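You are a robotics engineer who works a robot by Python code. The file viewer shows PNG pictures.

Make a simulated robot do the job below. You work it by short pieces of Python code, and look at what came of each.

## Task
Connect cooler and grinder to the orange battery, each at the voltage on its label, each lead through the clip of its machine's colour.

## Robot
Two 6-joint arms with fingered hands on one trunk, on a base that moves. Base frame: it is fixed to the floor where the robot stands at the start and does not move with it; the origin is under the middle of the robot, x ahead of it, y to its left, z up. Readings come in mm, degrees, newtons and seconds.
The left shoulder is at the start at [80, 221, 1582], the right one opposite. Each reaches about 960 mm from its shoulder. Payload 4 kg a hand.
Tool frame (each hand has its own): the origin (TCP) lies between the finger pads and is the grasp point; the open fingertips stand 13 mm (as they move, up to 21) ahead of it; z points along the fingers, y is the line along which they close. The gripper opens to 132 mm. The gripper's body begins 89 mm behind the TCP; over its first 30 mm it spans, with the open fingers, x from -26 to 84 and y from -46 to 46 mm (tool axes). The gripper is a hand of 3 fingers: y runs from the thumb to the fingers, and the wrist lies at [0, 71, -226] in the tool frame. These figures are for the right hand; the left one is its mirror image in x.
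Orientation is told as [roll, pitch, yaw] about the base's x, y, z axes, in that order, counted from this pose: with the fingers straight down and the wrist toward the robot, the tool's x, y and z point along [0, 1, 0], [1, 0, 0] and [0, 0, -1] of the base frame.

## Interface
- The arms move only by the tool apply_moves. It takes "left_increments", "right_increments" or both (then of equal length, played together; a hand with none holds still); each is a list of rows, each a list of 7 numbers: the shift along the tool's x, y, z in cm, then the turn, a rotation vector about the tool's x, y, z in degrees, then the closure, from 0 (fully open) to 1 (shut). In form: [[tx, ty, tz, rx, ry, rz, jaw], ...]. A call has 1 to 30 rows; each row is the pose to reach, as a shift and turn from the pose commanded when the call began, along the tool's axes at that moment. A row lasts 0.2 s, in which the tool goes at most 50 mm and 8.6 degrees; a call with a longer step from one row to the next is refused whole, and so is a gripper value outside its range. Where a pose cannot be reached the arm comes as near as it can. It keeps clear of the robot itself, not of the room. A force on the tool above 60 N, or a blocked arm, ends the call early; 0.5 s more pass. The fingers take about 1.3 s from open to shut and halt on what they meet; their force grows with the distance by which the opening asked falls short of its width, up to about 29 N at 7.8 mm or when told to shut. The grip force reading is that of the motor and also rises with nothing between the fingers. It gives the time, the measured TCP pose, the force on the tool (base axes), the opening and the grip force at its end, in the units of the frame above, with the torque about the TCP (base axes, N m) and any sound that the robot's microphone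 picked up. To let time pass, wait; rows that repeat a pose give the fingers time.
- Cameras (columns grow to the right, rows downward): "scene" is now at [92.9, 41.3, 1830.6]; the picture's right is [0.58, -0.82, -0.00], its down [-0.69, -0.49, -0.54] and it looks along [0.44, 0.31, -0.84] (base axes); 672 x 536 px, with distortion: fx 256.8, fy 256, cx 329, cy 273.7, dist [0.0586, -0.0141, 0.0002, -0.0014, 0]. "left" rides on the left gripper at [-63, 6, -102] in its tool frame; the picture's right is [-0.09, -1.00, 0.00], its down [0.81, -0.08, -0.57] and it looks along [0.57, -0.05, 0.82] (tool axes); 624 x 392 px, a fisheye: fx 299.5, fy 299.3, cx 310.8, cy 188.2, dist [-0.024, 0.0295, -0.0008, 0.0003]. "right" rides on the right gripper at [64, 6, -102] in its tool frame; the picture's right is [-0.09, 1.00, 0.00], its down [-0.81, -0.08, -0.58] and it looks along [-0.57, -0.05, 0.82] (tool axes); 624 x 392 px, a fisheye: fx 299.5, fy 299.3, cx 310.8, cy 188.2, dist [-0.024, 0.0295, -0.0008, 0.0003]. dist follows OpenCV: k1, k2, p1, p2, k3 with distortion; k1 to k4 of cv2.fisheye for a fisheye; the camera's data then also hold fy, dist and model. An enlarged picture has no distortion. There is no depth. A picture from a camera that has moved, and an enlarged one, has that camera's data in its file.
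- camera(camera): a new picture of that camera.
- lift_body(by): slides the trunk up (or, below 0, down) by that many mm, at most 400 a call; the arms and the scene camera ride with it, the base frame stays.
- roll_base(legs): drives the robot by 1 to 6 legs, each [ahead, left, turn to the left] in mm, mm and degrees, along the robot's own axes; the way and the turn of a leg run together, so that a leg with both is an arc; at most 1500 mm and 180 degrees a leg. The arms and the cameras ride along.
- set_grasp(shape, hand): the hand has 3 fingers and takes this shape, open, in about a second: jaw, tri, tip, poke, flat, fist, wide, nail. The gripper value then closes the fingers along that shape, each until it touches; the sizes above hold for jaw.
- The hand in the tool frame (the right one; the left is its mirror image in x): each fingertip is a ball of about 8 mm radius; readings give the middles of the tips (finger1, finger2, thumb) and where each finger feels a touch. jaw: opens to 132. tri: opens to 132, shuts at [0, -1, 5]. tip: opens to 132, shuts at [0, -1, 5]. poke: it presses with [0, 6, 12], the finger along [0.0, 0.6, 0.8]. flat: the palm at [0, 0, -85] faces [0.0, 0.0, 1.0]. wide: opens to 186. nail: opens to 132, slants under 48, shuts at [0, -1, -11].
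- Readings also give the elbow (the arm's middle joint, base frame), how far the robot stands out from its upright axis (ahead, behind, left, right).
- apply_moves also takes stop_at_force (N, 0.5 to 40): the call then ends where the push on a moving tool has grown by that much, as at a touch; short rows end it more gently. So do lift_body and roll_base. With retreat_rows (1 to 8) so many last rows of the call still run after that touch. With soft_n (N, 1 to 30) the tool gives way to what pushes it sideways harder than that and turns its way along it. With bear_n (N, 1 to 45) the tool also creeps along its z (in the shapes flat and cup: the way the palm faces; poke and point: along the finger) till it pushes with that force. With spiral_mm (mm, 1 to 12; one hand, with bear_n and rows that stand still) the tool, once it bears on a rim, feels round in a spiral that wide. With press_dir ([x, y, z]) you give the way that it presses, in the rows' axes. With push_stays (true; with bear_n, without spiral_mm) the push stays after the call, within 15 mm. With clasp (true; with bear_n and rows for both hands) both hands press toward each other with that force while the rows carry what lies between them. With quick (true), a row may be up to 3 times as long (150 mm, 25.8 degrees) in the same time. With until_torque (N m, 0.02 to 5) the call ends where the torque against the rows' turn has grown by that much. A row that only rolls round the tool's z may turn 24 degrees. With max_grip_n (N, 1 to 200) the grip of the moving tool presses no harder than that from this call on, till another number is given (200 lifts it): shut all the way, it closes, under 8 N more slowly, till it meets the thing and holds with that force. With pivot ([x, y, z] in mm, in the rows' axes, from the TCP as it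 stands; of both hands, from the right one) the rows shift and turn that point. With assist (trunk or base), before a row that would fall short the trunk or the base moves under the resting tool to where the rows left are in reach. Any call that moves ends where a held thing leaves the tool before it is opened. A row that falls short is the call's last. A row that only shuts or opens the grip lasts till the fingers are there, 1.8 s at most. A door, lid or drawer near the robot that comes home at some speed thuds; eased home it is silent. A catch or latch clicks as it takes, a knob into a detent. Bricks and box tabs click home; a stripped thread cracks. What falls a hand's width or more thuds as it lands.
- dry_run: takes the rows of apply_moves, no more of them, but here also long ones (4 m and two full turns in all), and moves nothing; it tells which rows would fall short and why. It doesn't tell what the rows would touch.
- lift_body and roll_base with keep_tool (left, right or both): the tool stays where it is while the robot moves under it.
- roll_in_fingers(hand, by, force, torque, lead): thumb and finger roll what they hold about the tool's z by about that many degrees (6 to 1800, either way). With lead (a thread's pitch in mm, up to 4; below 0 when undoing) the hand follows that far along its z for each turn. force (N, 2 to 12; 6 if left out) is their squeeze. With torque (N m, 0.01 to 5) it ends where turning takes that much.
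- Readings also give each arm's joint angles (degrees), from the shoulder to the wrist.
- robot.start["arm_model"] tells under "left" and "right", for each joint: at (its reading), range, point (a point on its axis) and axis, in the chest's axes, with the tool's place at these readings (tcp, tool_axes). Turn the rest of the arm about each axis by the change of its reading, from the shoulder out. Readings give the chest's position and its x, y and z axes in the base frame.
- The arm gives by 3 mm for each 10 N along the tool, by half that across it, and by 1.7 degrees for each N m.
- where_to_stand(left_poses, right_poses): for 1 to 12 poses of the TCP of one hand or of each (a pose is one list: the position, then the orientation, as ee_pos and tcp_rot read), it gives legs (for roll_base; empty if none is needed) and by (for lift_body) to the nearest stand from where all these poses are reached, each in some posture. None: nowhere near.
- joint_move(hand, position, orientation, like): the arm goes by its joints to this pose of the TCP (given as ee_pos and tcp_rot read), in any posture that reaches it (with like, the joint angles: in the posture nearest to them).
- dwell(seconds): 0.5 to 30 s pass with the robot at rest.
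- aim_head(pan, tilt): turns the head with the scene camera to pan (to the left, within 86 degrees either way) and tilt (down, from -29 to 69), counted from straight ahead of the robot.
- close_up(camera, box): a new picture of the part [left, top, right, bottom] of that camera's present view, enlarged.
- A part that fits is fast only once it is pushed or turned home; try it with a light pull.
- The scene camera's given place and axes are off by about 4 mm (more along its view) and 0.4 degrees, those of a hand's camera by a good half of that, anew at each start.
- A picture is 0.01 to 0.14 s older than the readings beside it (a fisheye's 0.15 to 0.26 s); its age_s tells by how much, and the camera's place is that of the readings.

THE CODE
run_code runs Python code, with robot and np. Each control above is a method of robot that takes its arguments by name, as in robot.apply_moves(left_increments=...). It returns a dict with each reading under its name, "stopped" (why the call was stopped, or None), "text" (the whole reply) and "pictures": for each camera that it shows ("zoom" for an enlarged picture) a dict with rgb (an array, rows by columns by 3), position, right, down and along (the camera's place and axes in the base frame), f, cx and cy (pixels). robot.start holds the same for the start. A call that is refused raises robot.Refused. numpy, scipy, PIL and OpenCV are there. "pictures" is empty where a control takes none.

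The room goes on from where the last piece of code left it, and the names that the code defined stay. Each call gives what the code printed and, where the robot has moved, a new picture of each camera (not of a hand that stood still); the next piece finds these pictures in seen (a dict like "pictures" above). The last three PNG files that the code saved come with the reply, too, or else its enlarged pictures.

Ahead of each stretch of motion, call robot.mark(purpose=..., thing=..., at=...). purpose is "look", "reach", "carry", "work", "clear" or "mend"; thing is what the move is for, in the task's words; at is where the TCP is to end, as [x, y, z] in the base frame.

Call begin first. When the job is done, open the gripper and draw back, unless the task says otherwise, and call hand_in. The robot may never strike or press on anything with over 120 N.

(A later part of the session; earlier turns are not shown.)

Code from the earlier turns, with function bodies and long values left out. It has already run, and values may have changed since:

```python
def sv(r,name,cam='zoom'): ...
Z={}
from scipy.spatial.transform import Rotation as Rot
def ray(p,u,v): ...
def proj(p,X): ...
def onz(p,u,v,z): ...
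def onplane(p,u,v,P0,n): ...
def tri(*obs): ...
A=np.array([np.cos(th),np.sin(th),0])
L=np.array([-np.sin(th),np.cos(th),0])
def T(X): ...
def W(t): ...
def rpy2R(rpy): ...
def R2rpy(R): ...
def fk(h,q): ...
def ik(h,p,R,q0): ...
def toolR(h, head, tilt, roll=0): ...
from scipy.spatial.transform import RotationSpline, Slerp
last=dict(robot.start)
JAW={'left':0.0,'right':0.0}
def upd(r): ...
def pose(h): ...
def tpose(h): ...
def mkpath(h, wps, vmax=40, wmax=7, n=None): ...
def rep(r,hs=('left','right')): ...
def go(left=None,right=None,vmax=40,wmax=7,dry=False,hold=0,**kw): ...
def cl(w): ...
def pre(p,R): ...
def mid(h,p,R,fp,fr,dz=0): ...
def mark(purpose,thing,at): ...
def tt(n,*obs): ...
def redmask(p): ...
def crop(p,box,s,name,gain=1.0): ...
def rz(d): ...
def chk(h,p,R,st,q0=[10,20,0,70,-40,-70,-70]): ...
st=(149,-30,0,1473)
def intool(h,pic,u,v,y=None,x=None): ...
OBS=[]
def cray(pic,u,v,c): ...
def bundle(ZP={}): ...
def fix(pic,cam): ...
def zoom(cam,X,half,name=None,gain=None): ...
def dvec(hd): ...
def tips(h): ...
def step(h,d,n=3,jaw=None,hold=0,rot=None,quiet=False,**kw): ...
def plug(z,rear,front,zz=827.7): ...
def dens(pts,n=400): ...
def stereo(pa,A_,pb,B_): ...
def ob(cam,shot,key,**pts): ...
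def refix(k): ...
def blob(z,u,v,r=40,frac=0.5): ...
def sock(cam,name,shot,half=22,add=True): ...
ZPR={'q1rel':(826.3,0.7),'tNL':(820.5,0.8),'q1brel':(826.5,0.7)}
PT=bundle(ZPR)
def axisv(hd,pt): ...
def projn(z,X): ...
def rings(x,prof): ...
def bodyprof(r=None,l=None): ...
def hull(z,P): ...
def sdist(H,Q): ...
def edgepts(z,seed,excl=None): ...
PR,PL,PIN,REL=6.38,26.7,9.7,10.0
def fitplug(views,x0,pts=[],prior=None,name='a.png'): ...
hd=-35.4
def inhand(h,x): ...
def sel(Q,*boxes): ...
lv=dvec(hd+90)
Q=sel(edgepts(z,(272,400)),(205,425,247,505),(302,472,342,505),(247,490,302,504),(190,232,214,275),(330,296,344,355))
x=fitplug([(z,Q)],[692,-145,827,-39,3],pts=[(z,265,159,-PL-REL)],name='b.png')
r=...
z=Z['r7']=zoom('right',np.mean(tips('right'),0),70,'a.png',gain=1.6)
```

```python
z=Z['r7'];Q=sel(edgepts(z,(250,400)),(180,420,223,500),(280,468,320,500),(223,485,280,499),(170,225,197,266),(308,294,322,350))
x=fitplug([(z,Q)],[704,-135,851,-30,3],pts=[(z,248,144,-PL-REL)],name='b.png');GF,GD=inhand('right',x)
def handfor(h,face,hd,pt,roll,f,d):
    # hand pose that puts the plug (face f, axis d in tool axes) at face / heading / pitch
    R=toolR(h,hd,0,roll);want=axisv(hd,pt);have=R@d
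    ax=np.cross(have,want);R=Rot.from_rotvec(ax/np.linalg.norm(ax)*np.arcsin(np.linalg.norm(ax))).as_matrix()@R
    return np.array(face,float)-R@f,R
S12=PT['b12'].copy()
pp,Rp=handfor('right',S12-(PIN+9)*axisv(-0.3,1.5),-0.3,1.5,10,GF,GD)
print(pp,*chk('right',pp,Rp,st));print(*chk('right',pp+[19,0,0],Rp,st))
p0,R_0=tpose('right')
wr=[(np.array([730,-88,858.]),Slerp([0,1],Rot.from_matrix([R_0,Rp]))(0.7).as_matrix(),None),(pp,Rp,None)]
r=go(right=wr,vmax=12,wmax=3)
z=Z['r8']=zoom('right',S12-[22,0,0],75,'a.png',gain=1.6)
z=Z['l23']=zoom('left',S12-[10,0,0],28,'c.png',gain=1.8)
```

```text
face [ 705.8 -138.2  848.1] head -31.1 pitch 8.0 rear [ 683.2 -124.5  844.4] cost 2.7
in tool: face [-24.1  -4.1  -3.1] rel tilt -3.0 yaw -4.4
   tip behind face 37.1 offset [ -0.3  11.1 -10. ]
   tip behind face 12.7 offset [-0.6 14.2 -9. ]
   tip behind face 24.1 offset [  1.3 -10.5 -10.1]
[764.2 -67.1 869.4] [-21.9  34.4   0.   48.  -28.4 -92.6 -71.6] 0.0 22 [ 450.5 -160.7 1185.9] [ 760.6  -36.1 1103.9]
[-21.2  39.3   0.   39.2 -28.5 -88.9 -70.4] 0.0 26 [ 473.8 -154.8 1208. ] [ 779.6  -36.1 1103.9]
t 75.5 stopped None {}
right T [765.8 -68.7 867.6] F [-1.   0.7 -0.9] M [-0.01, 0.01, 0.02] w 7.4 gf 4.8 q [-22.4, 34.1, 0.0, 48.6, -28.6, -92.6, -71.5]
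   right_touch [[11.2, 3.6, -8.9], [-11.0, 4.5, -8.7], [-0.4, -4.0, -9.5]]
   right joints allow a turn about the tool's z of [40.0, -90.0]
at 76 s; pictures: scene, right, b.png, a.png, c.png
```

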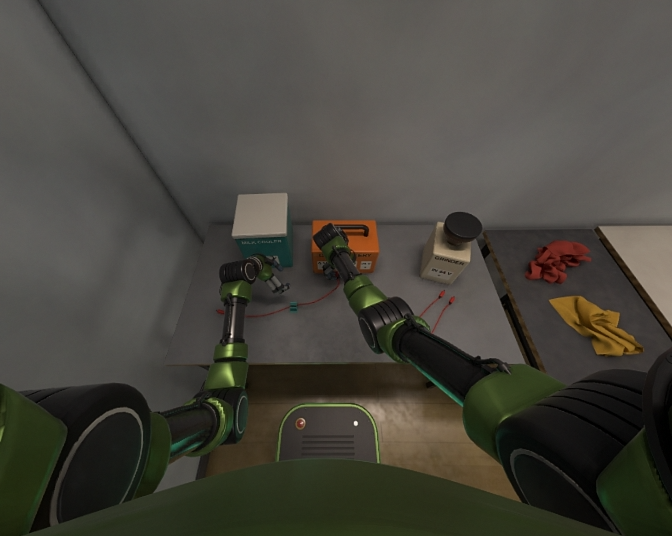

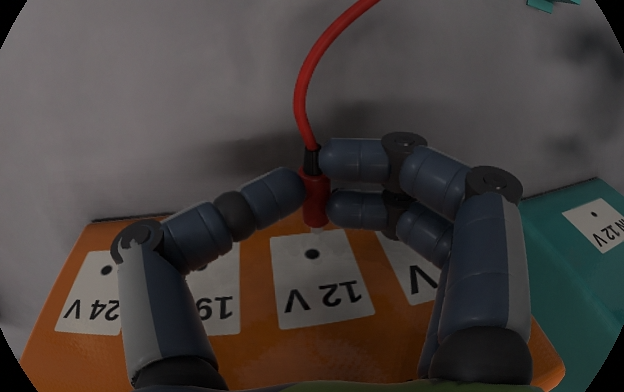

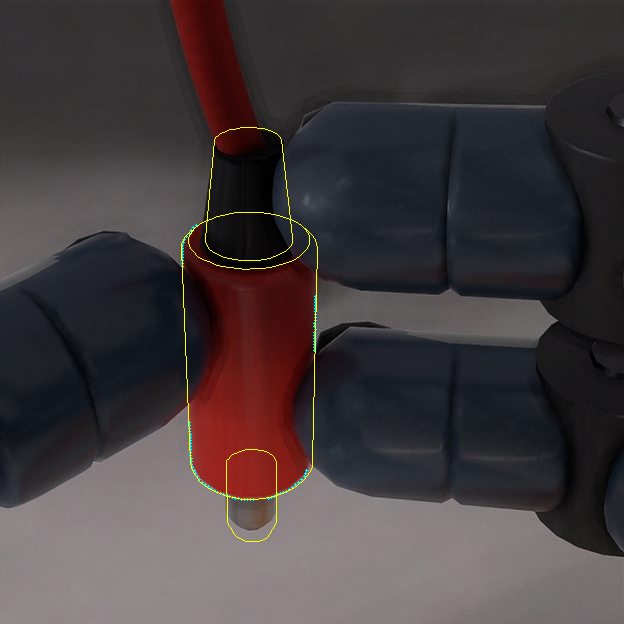

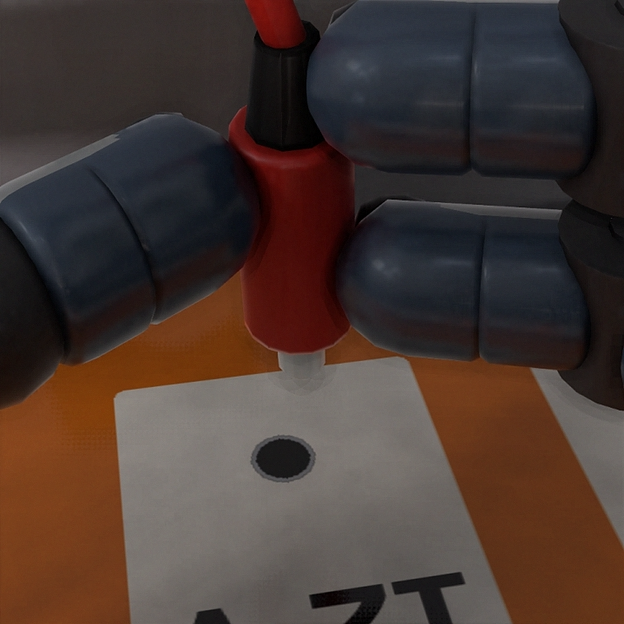

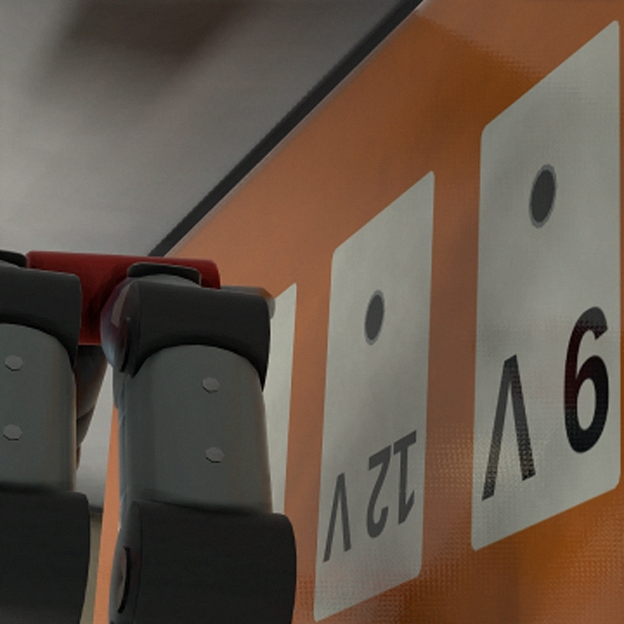

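```python
z=Z['r8'];c12r,_=blob(z,283,458,60,0.3);zl=Z['l23'];c12l,_=blob(zl,374,317,45,0.4);print(c12r,c12l)
OBS.append(('right','R8',z['raw'],*c12r,'b12'));OBS.append(('left','L22',zl['raw'],*c12l,'b12'))
sock('right','b24','R8');sock('right','cS','R8')
PT=bundle(ZPR)
for n in ('b9','b12','b24','cS','gS'): print(n,PT[n])
z=refix('r8');zl=refix('l23')
Ssock=tt('12V local',(z,*c12r),(zl,*c12l))
Q=sel(edgepts(z,(295,260)),(235,262,275,356),(322,322,352,356),(275,340,322,354),(220,105,245,146),(350,168,362,218))
Ql=sel(edgepts(zl,(60,262)),(30,245,122,258),(195,250,216,264),(215,262,225,284),(22,252,30,264))
print(len(Q),len(Ql))
x=fitplug([(z,Q),(zl,Ql)],[788,-68,872,0,0],pts=[(z,286,37,-PL-REL),(zl,275,305,PIN)],name='b.png');GF,GD=inhand('right',x)
print('tip',x[:3]+PIN*axisv(x[3],x[4]))
```

```text
[282.7 458.1] [374.1 317. ]
right b24 pred [336.1 294.7] found [311.7 324.2] 6561
right cS pred [283.8 295.8] found [291.3 307.6] 1485
scene [2.52, 0.07, 1.21, -0.12, 0.13, 0.15]
left [-0.98, 0.03, -3.86, -0.08, 0.27, 0.03]
right [-2.84, 1.31, -4.34, 0.26, -0.02, 0.03]
cost 49.25290442386043 521
{'L0': [-0.5, 0.28, 0.3, -0.01, -0.07, -0.06], 'L1': [0.64, 0.38, -0.79, -0.01, 0.01, 0.01], 'L15': [0.22, 0.82, 0.55, -0.18, 0.04, 0.02], 'L17': [-0.62, -0.63, -0.48, 0.13, -0.1, -0.04], 'L18': [0.28, 0.16, 0.1, -0.03, 0.04, 0.02], 'L2': [-0.45, -0.26, 0.43, 0.02, -0.03, 0.06], 'L21': [0.36, 0.58, -0.16, -0.07, 0.05, 0.03], 'L22': [0.79, -0.22, 0.05, 0.06, 0.15, -0.02], 'L3': [-0.09, -0.07, -0.02, 0.0, -0.01, -0.0], 'L4': [0.35, -0.67, -0.03, 0.05, 0.03, 0.0], 'R1': [0.01, -0.16, -0.39, 0.05, 0.05, -0.04], 'R2': [-0.05, 0.12, -0.02, -0.02, 0.03, 0.02], 'R3': [-0.33, -0.18, 0.31, 0.02, -0.06, 0.03], 'R8': [0.93, -0.84, 0.02, 0.05, 0.02, -0.0], 'S0': [0.01, 0.01, -0.22, 0.0, 0.02, -0.0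], 'S1': [0.02, -0.03, -0.01, 0.02, 0.01, -0.01], 'S11': [-0.09, 0.02, -0.09, -0.01, -0.04, 0.02], 'S2': [0.12, 0.01, 0.33, -0.01, 0.02, 0.0]}
b9 [808.9 -14.5 871.2]
b12 [808.9 -70.9 870.8]
b24 [ 808.4 -182.2  870.9]
cS [834.  200.1 871.3]
gS [ 768.8 -461.3  870.6]
12V local [808.5 -72.6 871.4] [0.9, 0.9]
57 38
face [786.3 -71.4 872.6] head 0.7 pitch -7.0 rear [759.8 -71.8 875.9] cost 20.9
in tool: face [-20.2  -3.5  -5.9] rel tilt 5.7 yaw -5.1
   tip behind face 34.1 offset [-1.1 10.4 -1.9]
   tip behind face 9.8 offset [-1.7 13.7 -4.6]
   tip behind face 19.7 offset [  0.6 -10.3  -3.7]
tip [795.9 -71.3 871.5]
at 76 s; pictures: b.png
```

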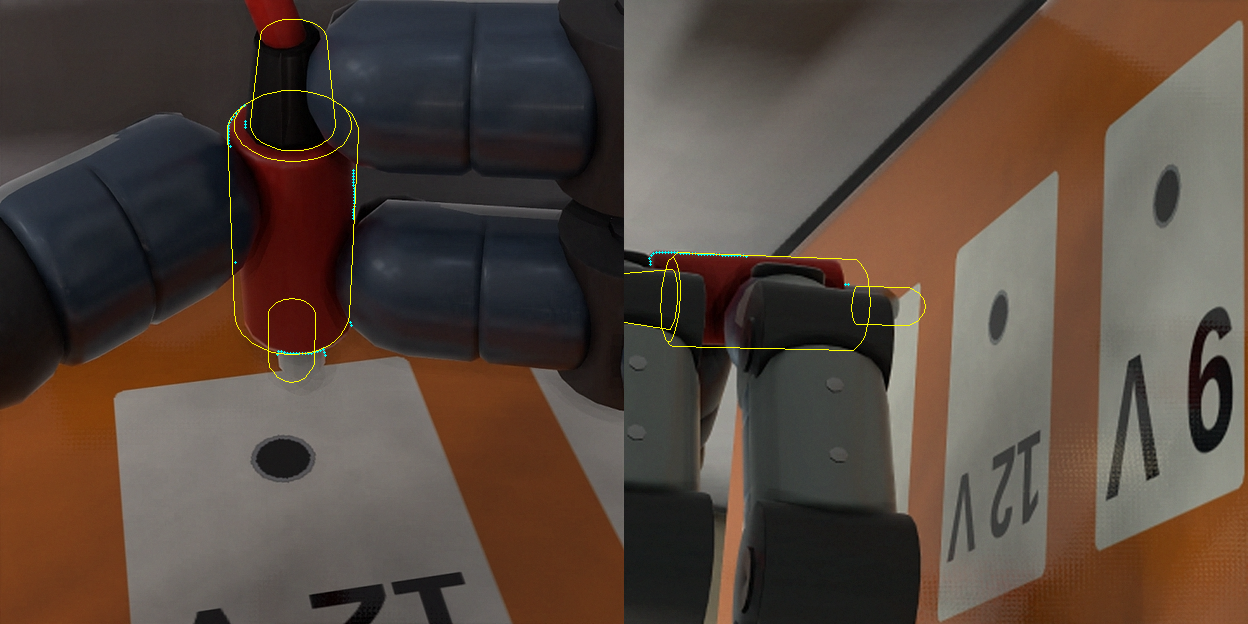

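```python
def onl(z,u,v,l): return T(onplane(z,u,v,W([0,l,0]),L))
def ona(z,u,v,a): return T(onplane(z,u,v,W([a,0,0]),A))
crop({'rgb':Z['l23']['show']},(10,225,320,365),4,'a.png',1.5)
crop({'rgb':Z['r8']['show']},(215,290,375,500),4,'b.png',1.7)
sl=onl(zl,*c12l,-72.6);print('socket side',sl)
for n,uv in dict(botRear=(34,251),botFront=(205,257.5),faceEdge=(220,275),rearEdge=(27,262),pinbot1=(226,286),pinbot2=(258,287),tip=(275,305)).items(): print(n,onl(zl,*uv,-70.5)-sl)
sr=ona(z,*c12r,sl[0]);print('socket own cam',sr)
```

```text
socket side [807.9 -72.6 870.8]
botRear [-50.8   2.1  -1. ]
botFront [-26.5   2.1  -4. ]
faceEdge [-24.2   2.1  -1.8]
rearEdge [-51.6   2.1   0.7]
pinbot1 [-23.2   2.1  -0.4]
pinbot2 [-18.5   2.1  -1. ]
tip [-15.8   2.1   1.3]
socket own cam [807.9 -72.8 873.2]
at 76 s; pictures: a.png, b.png
```

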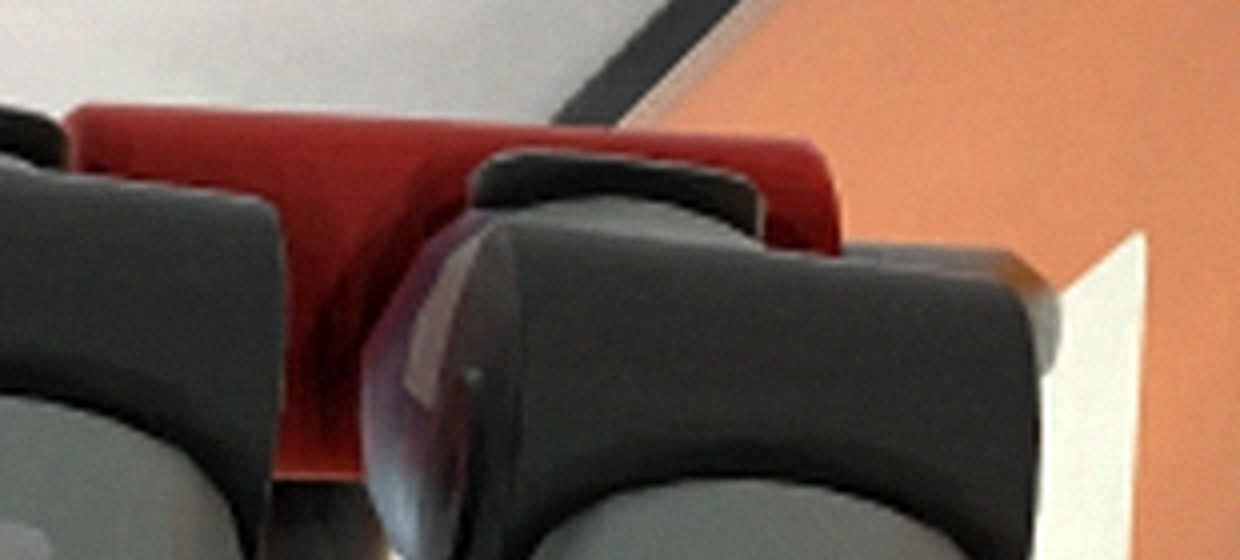

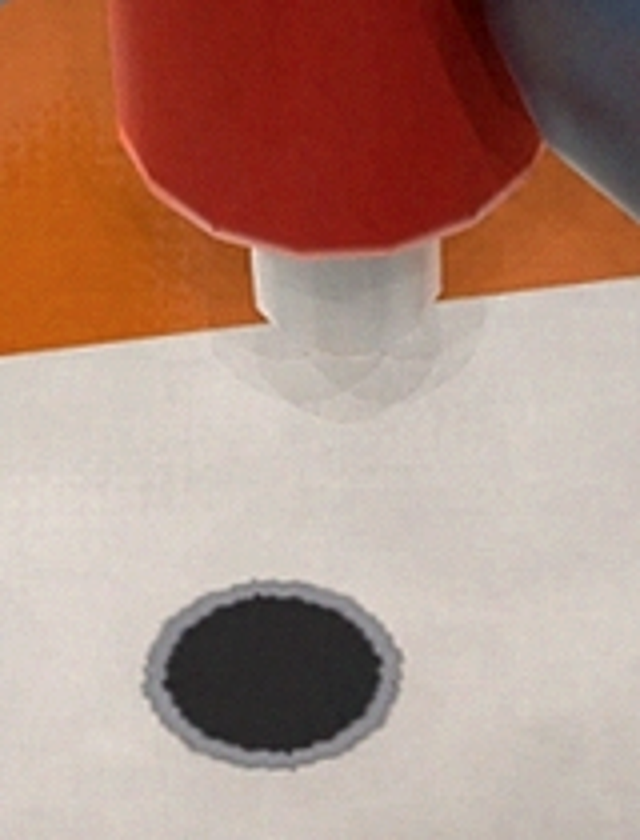

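```python
def onzT(z,u,v,zz): return T(onz(z,u,v,zz))
sr=onzT(z,*c12r,871.5);print('socket',sr)
tip=onzT(z,302,362,871.5+1.6);rel=onzT(z,286,37,871.5+1.6+44*np.sin(np.radians(7)));fc=onzT(z,298.5,317,871.5+2.6);rr=onzT(z,290,131,871.5+5.8)
print('tip',tip-sr,'rel',rel-sr,'face',fc-sr,'rear',rr-sr,'head',np.degrees(np.arctan2(*(tip-rel)[[1,0]])),np.degrees(np.arctan2(*(fc-rr)[[1,0]])))
p,R=tpose('right');print('tip in tool',R.T@(tip+[1,0,0]-p))
```

```text
socket [809.7 -72.5 871.5]
tip [-16.7   2.1   1.6] rel [-60.5  -0.3   7. ] face [-24.3   1.6   2.6] rear [-50.    0.2   5.8] head 3.169370453146975 3.002715569544415
tip in tool [-27.9  -3.   -6.3]
at 76 s; pictures: none, as the robot has not moved
```

```python
TIP=[-28.5,-3.,-6.3]
mark('work',"cooler's lead, plug into the battery's 12 V socket",[787,-70,865])
r=step('right',[13,-2.1,-1.5],n=6,rot=[0,-8,-3.4],pivot=TIP)
z=Z['r9']=zoom('right',S12-[18,0,0],60,'a.png',gain=2)
zl=Z['l24']=zoom('left',S12-[20,0,0],20,'b.png',gain=2.5)
```

```text
t 77.3 stopped None {}
right T [779.2 -68.2 863.1] F [ 0.6  0.2 -0.6] M [0.04, -0.01, -0.02] w 7.1 gf 4.1 q [-23.1, 31.0, 0.0, 52.8, -31.1, -89.5, -64.7]
   right_touch [[11.1, 3.9, -8.8], [-11.2, 4.8, -8.8], [0.0, -4.7, -8.7]]
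   right joints allow a turn about the tool's z of [250.0, -90.0]
at 77 s; pictures: scene, right, a.png, b.png
```

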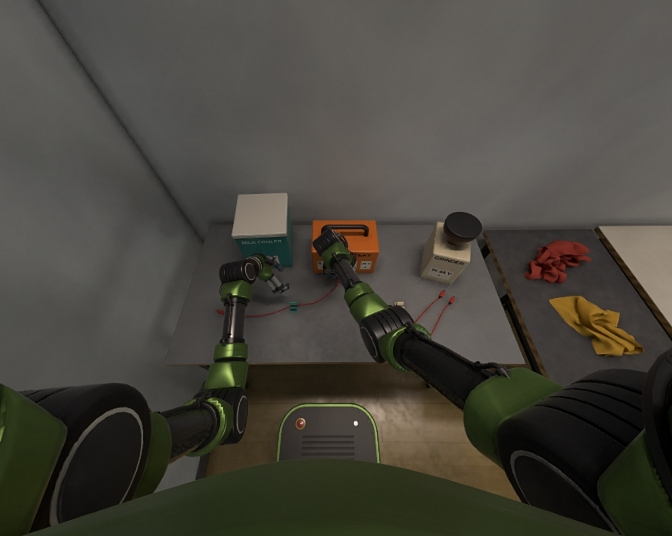

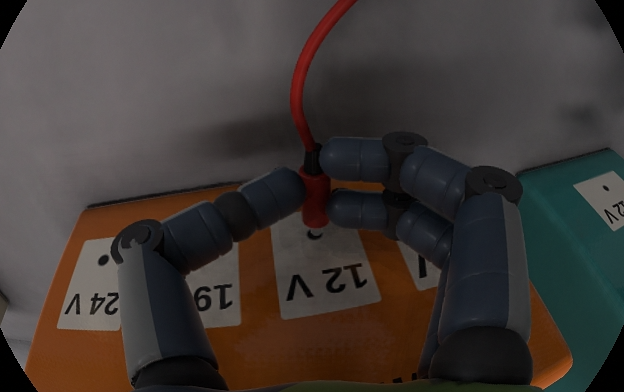

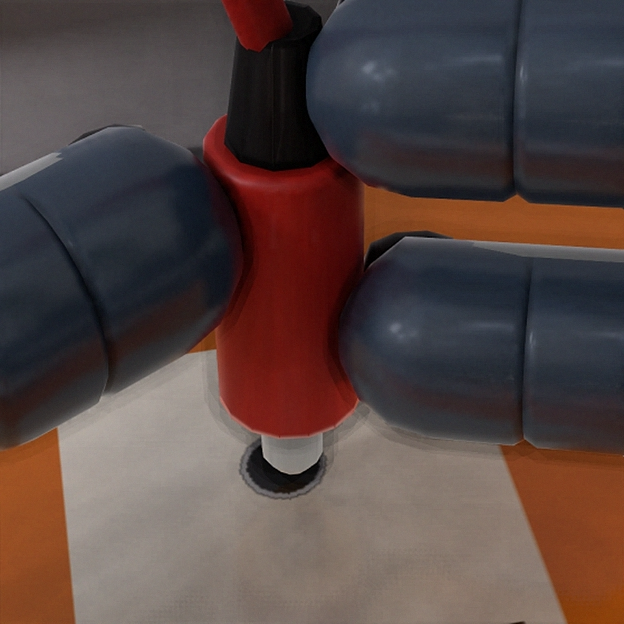

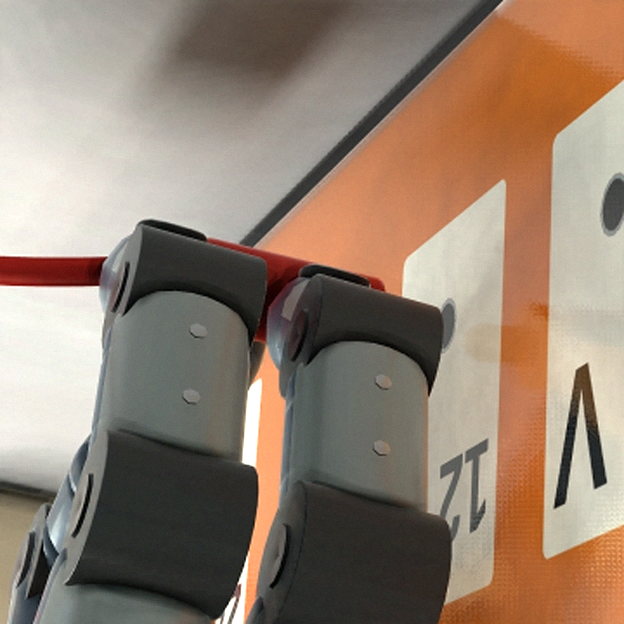

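```python
for n,uv in dict(botRear=(212,237.5),botMid=(295,257.5),botFront=(373,276),faceEdge=(385,288)).items(): print(n,onl(zl,*uv,-72)-sl)
sr=onzT(z,283.5,468,871.5);tip=onzT(z,292.5,452,871.5);rel=onzT(z,277,20,871.0);print(sr,tip-sr,rel-sr,np.degrees(np.arctan2(*(tip-rel)[[1,0]])))
```

```text
botRear [-35.6   0.6  -7.3]
botMid [-23.3   0.6  -6.4]
botFront [-11.5   0.6  -5.6]
faceEdge [-9.6  0.6 -4.1]
[810.  -72.5 871.5] [-2.   0.9  0. ] [-48.4   1.5  -0.5] -0.7540868878127488
at 77 s; pictures: none, as the robot has not moved
```

```python
r=step('right',[0.5,-0.9,-1.2],n=2,rot=[0,2,0],pivot=TIP)
r=step('right',[6,0,0],n=6,stop_at_force=3)
z=Z['r10']=zoom('right',S12-[18,0,0],60,'a.png',gain=2)
zl=Z['l25']=zoom('left',S12-[20,0,0],20,'b.png',gain=2.5)
```

```text
t 78.2 stopped None {}
right T [780.2 -69.2 863.4] F [0.3 0.8 0.2] M [0.04, -0.01, -0.01] w 7.1 gf 4.8 q [-22.7, 32.7, 0.0, 50.1, -30.3, -89.8, -65.5]
   right_touch [[10.2, 4.5, -9.0], [-11.3, 4.8, -9.3], [-0.2, -5.5, -9.2]]
   right joints allow a turn about the tool's z of [50.0, -90.0]
t 79.7 stopped stopped in row 6 (right hand): the held thing left the tool; the commanded pose is now the measured one {}
right T [783.6 -69.6 862.4] F [ 0.8 -0.4 -0.1] M [0.02, 0.03, 0.02] w 0.1 gf 3.9 q [-22.4, 33.4, 0.0, 48.9, -30.3, -89.2, -65.5]
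   right joints allow a turn about the tool's z of [50.0, -90.0]
   stopped in row 6 (right hand) the held thing left the tool; the commanded pose is now the measured one
at 80 s; pictures: scene, right, a.png, b.png
```

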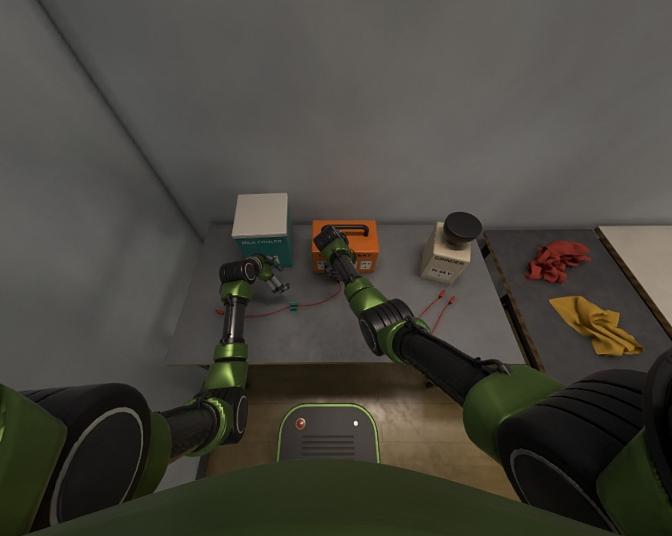

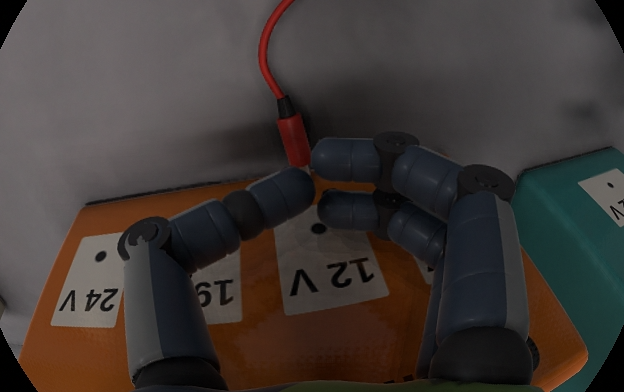

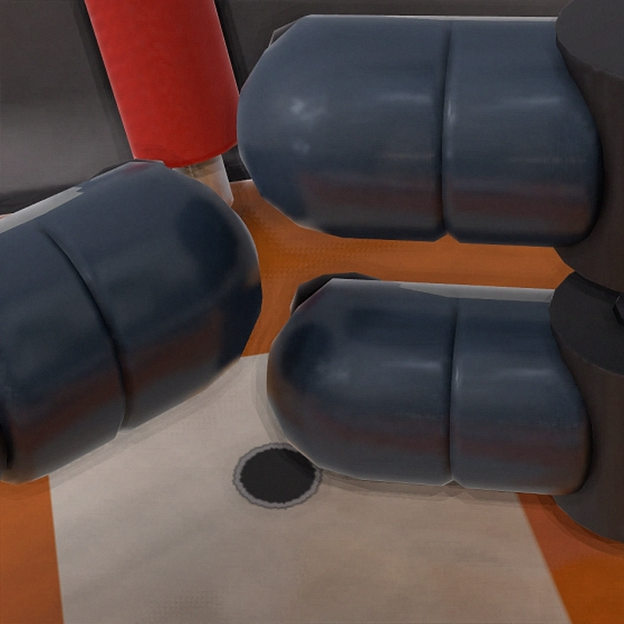

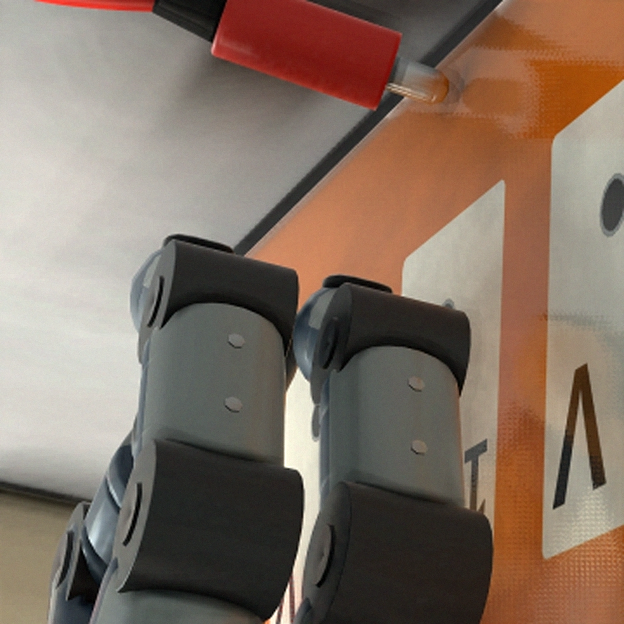

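```python
z=Z['r11']=zoom('right',[778,-78,830],55,'a.png',gain=2)
zl=Z['l26']=zoom('left',[778,-75,835],26,'b.png',gain=2.5)
```

```text
at 80 s; pictures: a.png, b.png
```

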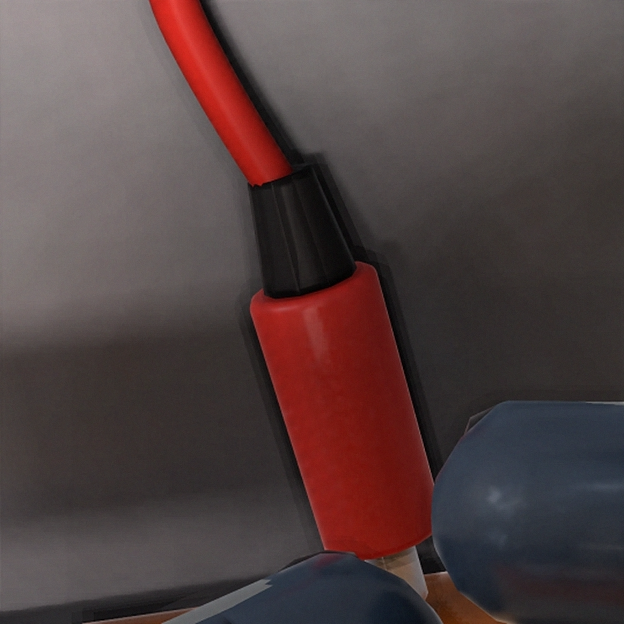

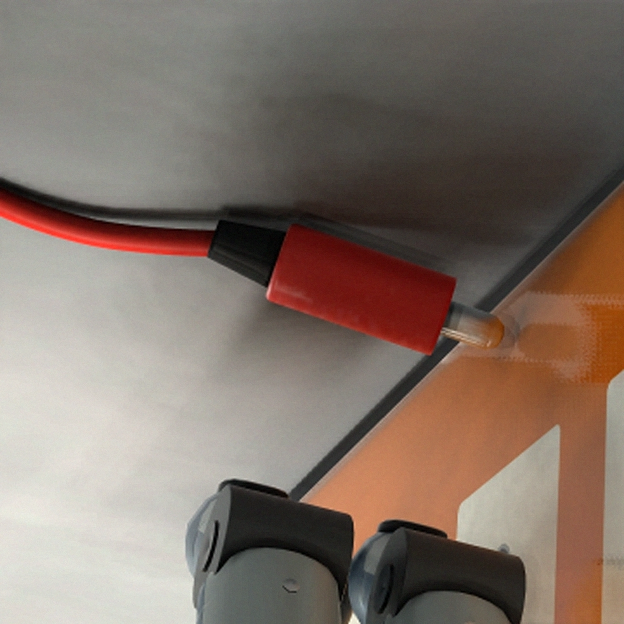

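```python
a=tt('rel',(z,282,174),(zl,214,240));b=tt('rear',(z,312,282),(zl,279,263));c=tt('face',(z,380,535),(zl,444,317))
d=c-b;print(np.degrees(np.arctan2(d[1],d[0])),np.degrees(np.arcsin(d[2]/np.linalg.norm(d))),np.linalg.norm(d))
Q=sel(edgepts(z,(340,400)),(240,292,335,545),(358,255,440,480),(375,535,432,560))
x=fitplug([(z,Q)],[795,-75,833,12,12],prior=lambda x:[(x[2]-PL*np.sin(np.radians(x[4]))-825.9)/.2],name='a.png')
Z['s15']=zoom('scene',[680,110,830],70,'b.png')
```

```text
rel [763.7 -79.7 824.9] [0.9, 0.9]
rear [773.4 -78.3 827.2] [0.8, 0.8]
face [798.6 -74.6 832.5] [0.8, 0.8]
8.217879713007704 11.831614531723478 26.031847285420888
face [801.2 -73.9 830.8] head 9.6 pitch 16.6 rear [776.  -78.2 823.2] cost 11.8
at 80 s; pictures: a.png, b.png
```

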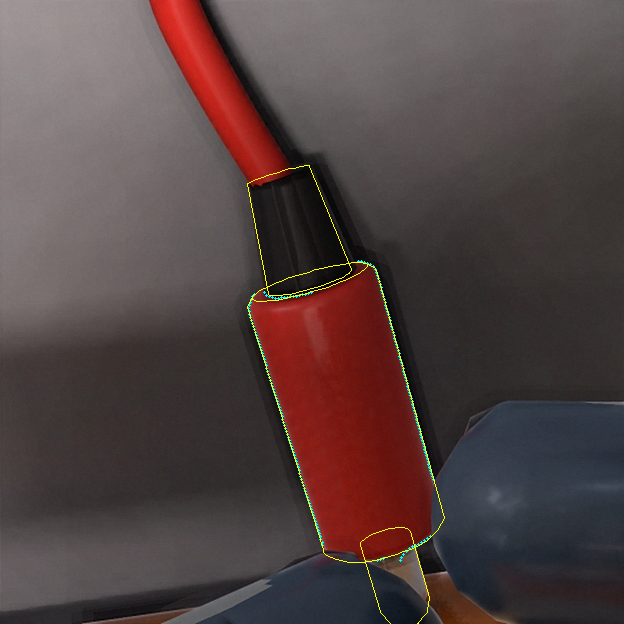

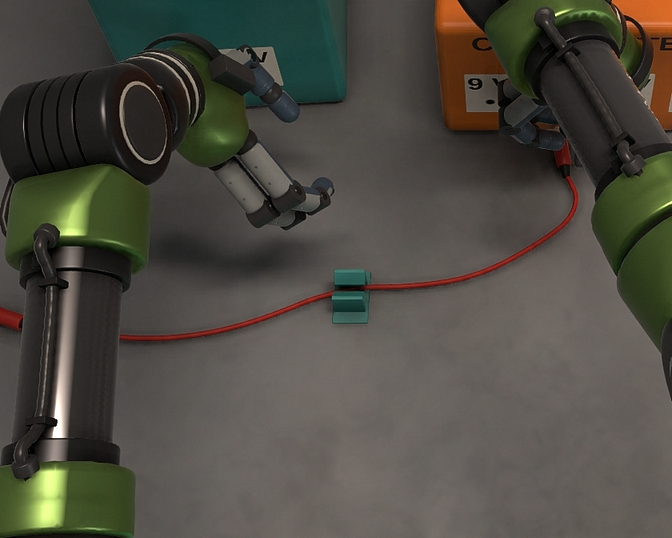

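```python
hd=9.;rear=np.array([774.3,-78.3,826.])
Rg=toolR('right',hd,15,5)
midp=np.r_[(rear+2.6*dvec(hd))[:2],833.]
pg=midp+11.5*Rg[:,2];print(pg,*chk('right',pg,Rg,st))
mark('mend',"cooler's lead, battery plug",pg)
JAW['right']=cl(24)
r=go(right=[(pg+[-4,1,24],Rg,cl(24)),(pg+[0,0,4],Rg,cl(24))],vmax=7,wmax=3)
print(r['right_fingertips'],tips('right'))
z=Z['r12']=zoom('right',np.mean(tips('right'),0),70,'a.png',gain=1.9)
zl=Z['l27']=zoom('left',[778,-75,835],26,'b.png',gain=2.5)
```

```text
[779.7 -76.5 821.9] [-24.1  27.3   0.   49.7 -38.4 -77.5 -60.1] 0.0 38 [ 413.1 -167.3 1158.2] [ 709.9  -34.8 1045.2]
t 82.8 stopped None {}
right T [778.9 -76.2 826.1] F [-0.6  1.   0.9] M [-0.01, -0.01, 0.02] w 23.2 gf 0.0 q [-24.4, 26.4, 0.0, 52.4, -38.1, -78.6, -61.2]
   right joints allow a turn about the tool's z of [260.0, -90.0]
[[12.2, 20.0, -11.2], [-11.7, 20.2, -11.4], [0.1, -20.6, -11.9]] [array([761.3, -59.6, 835.5]), array([784.1, -56.3, 841.9]), array([779.2, -98. , 835.7])]
at 83 s; pictures: scene, right, a.png, b.png
```

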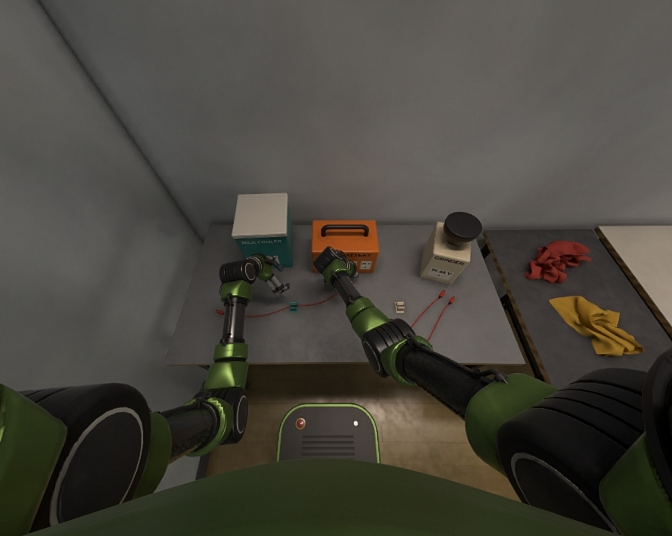

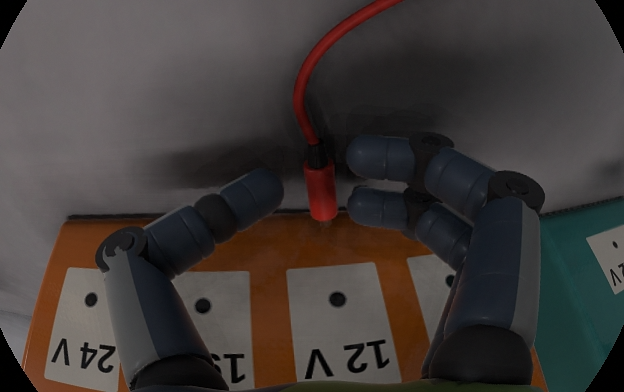

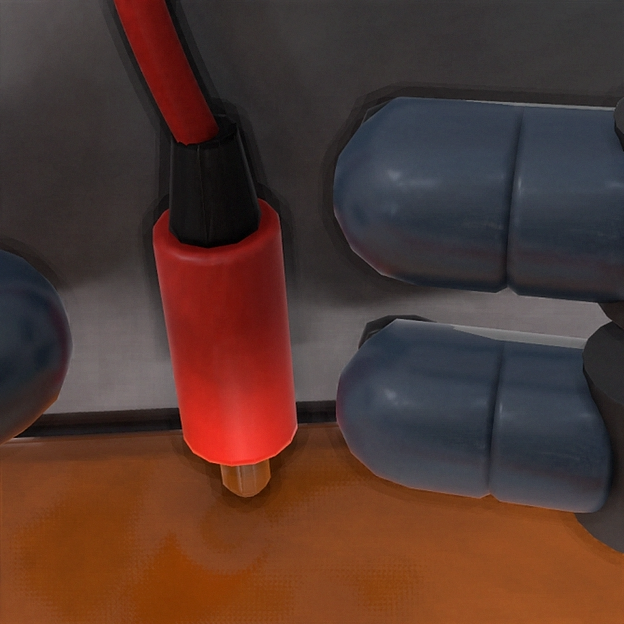

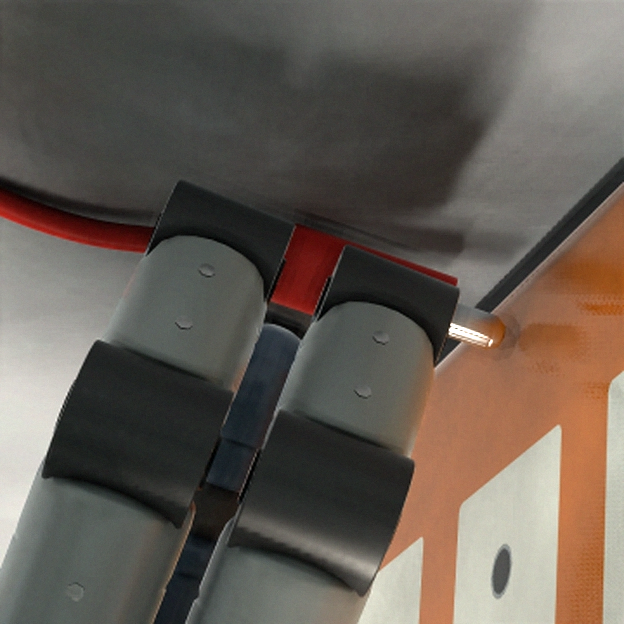

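```python
fa=onzT(z,240,430,831.8);re=onzT(z,215,226,825.9);print(fa,re,np.linalg.norm(fa-re))
d=dvec(9)
for t in tips('right'): print('along from rear %.1f lateral %.1f'%((t-re)@d,(t-re)@dvec(99)))
```

```text
[800.5 -73.5 831.8] [775.4 -77.7 825.9] 26.103240626552243
along from rear -11.2 lateral 20.1
along from rear 11.9 lateral 19.8
along from rear 0.6 lateral -20.7
at 83 s; pictures: none, as the robot has not moved
```

```python
r=step('right',1.3*d+[0,0.4,-1.5],n=2,hold=4,bear_n=3)
print(tips('right'))
r=step('right',[0,0,0],n=1,jaw=1.0,hold=6,max_grip_n=2,bear_n=3)
print(r['right_fingertips'],tips('right'))
z=Z['r13']=zoom('right',np.mean(tips('right'),0),70,'a.png',gain=1.9)
```

```text
t 84.4 stopped None {}
right T [781.9 -75.1 820.6] F [-0.5  0.2  2.9] M [-0.05, 0.01, 0.0] w 24.1 gf 0.1 q [-24.4, 27.6, 0.0, 49.6, -38.4, -77.2, -60.1]
   left_mean force [-0.02, -0.26, 0.09]
   right_mean force [0.22, -0.24, 0.94]
   right_touch [None, None, [4.4, -19.2, -2.1]]
   right joints allow a turn about the tool's z of [250.0, -90.0]
[array([764.3, -58.5, 830. ]), array([787.1, -55.2, 836.4]), array([781.7, -96.1, 831.6])]
t 86.8 stopped None {}
right T [782.2 -75.8 820.5] F [ 0.8 -0.6  3.7] M [-0.03, 0.02, 0.02] w 7.5 gf 2.2 q [-24.4, 27.8, 0.0, 49.0, -38.4, -77.0, -59.9]
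   left_mean force [0.18, -0.17, -0.19]
   right_mean force [0.41, -0.16, 2.29]
   right_touch [[11.7, 5.0, -8.7], [-10.2, 5.6, -7.1], [1.3, -6.8, -6.9]]
   right joints allow a turn about the tool's z of [250.0, -90.0]
[[12.3, 11.3, -11.2], [-12.1, 10.8, -9.5], [0.1, -11.6, -12.8]] [array([766. , -67.8, 829.1]), array([789.8, -64.8, 833.7]), array([780.9, -88.9, 831.7])]
at 87 s; pictures: scene, right, a.png
```

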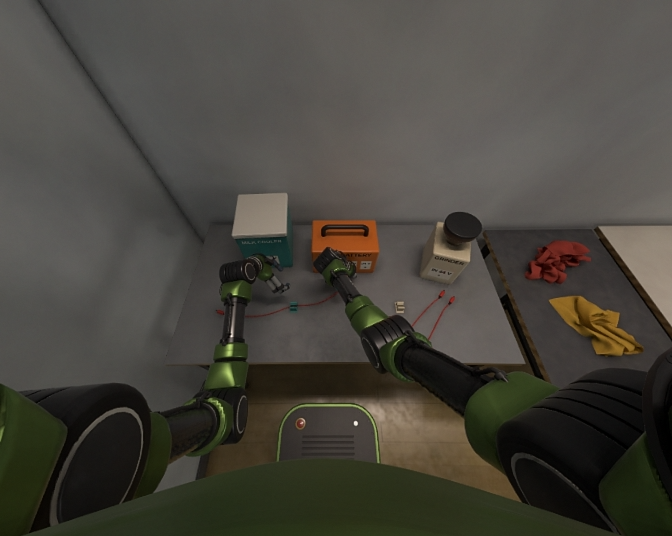

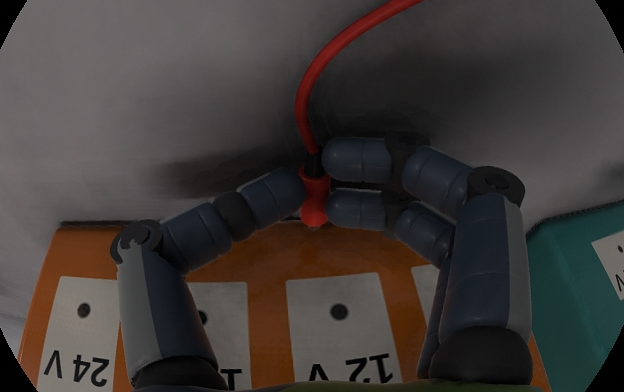

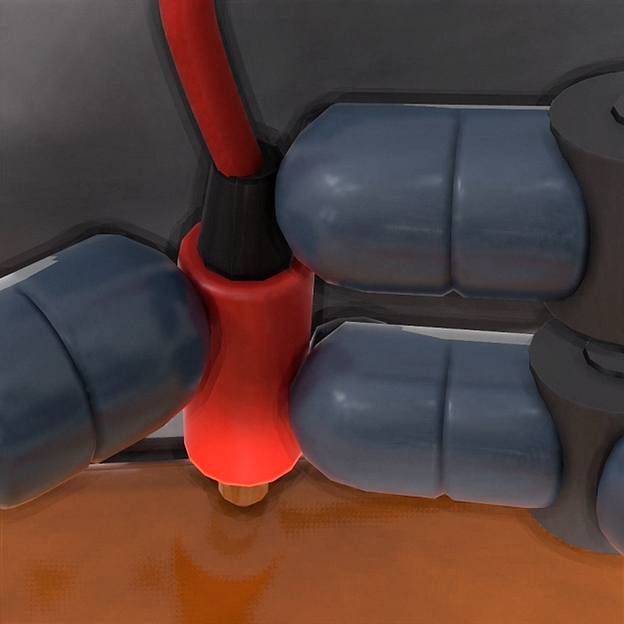

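```python
p,R=tpose('right')
rows=[[*map(float,R.T@np.array(v)/10),0,0,0,1.0] for v in ([-1,0,1.5],[-5,0,2.5],[-11,0,2.5],[-15,0,1.5])]
r=upd(robot.apply_moves(right_increments=rows));rep(r,['right'])
lv=dvec(hd+90)
r=step('right',[0,0,0],n=5,rot=10*lv-1*dvec(hd),hold=5,bear_n=7,pivot=[12,0,-1])
print(r['right_fingertips'],tips('right'))
z=Z['r14']=zoom('right',np.mean(tips('right'),0),70,'a.png',gain=1.9)
zl=Z['l28']=zoom('left',[768,-75,835],26,'b.png',gain=2.5)
```

```text
t 88.0 stopped None {}
right T [768.  -76.  822.1] F [-0.2 -0.6  2.2] M [0.02, 0.03, -0.03] w 7.3 gf 2.3 q [-25.0, 24.7, 0.0, 54.2, -38.1, -78.9, -60.7]
   right_touch [[11.8, 5.2, -8.9], [-10.3, 5.5, -7.4], [-0.5, -5.1, -8.9]]
   right joints allow a turn about the tool's z of [260.0, -90.0]
t 90.1 stopped None {}
right T [768.8 -74.4 818.4] F [-2.3 -1.   7.6] M [-0.02, -0.03, 0.03] w 7.8 gf 2.1 q [-24.4, 34.4, 0.0, 38.5, -36.3, -81.2, -63.8]
   left_mean force [-0.36, -0.31, -0.06]
   right_mean force [-0.8, -1.52, 6.74]
   right_touch [[10.7, 5.2, -9.7], [-10.7, 5.5, -9.4], [0.2, -5.2, -8.3]]
   right joints allow a turn about the tool's z of [20.0, -90.0]
[[12.3, 11.3, -11.2], [-12.0, 10.3, -11.3], [-0.1, -12.1, -12.4]] [array([754.1, -65.9, 829.2]), array([778.2, -63.5, 831.4]), array([769.7, -87.3, 829.9])]
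at 90 s; pictures: scene, right, a.png, b.png
```

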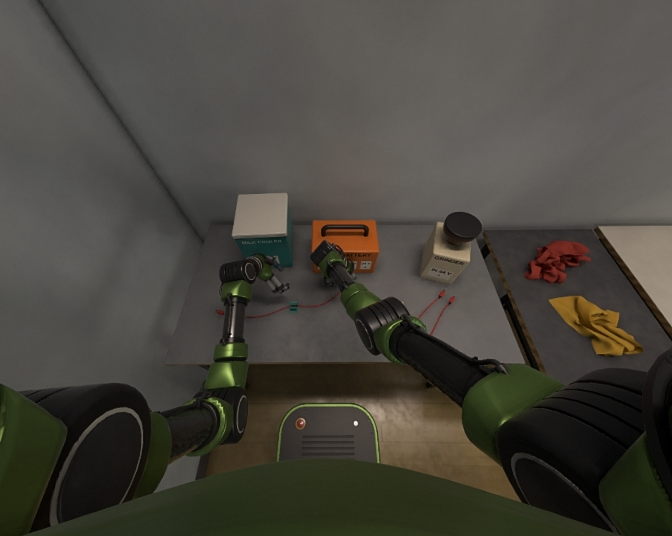

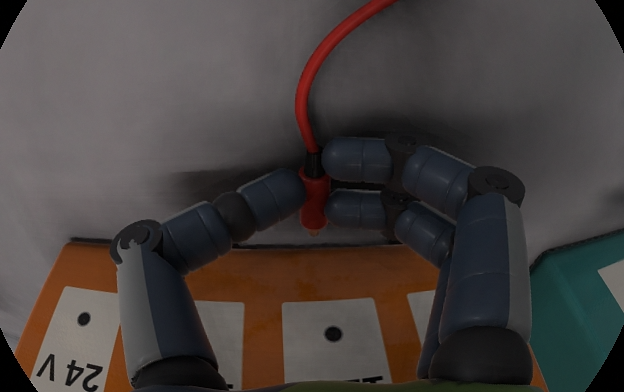

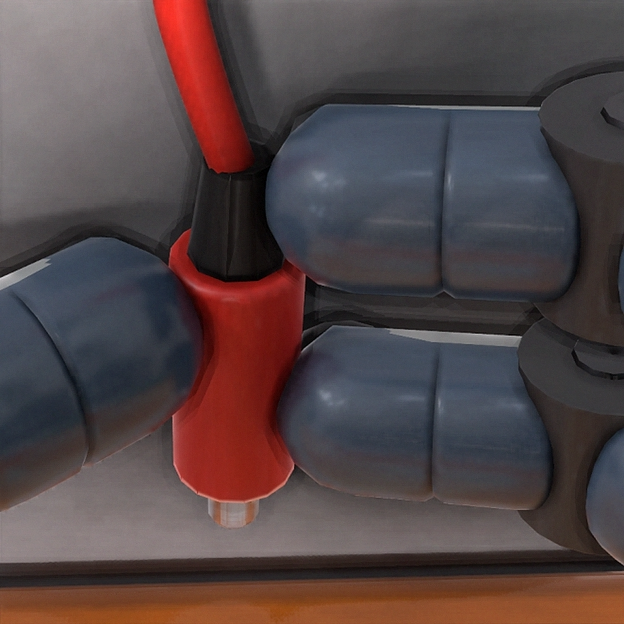

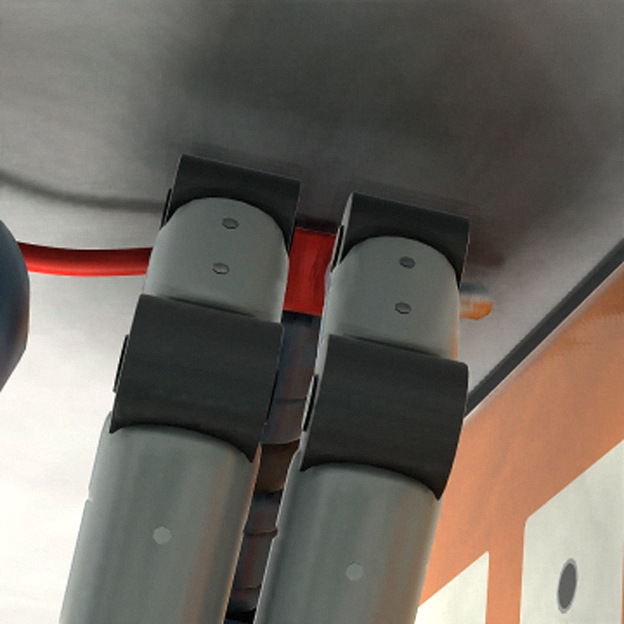

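```python
r=step('right',[0,0,0],n=1,hold=5,max_grip_n=14,bear_n=7)
print(r['right_fingertips'])
r=step('right',[0,0,12],n=4,hold=1)
print(r['right_fingertips'])
z=Z['r15']=zoom('right',np.mean(tips('right'),0),70,'a.png',gain=1.9)
```

```text
t 91.6 stopped None {}
right T [768.9 -74.3 818.3] F [-1.7 -0.7  4.9] M [0.03, -0.05, -0.01] w 7.8 gf 5.0 q [-24.4, 34.4, 0.0, 38.4, -36.3, -81.2, -63.8]
   left_mean force [0.16, 0.0, -0.13]
   right_mean force [-0.69, -1.27, 6.24]
   right_touch [[11.4, 3.9, -10.5], [-11.0, 4.8, -8.6], [-0.6, -5.2, -9.7]]
   right joints allow a turn about the tool's z of [20.0, -90.0]
[[12.3, 11.3, -11.2], [-12.3, 10.1, -11.4], [-0.1, -12.3, -13.8]]
t 92.8 stopped None {}
right T [769.  -75.  827.8] F [-1.1  0.6  0.4] M [0.0, 0.02, 0.02] w 7.2 gf 4.7 q [-24.4, 32.9, 0.0, 42.8, -36.0, -83.5, -65.5]
   right_touch [[11.4, 4.2, -8.7], [-9.8, 3.8, -7.8], [-0.1, -6.0, -9.2]]
   right joints allow a turn about the tool's z of [30.0, -90.0]
[[12.3, 11.3, -11.2], [-12.3, 10.1, -11.4], [-0.7, -12.4, -13.0]]
at 93 s; pictures: scene, right, a.png
```

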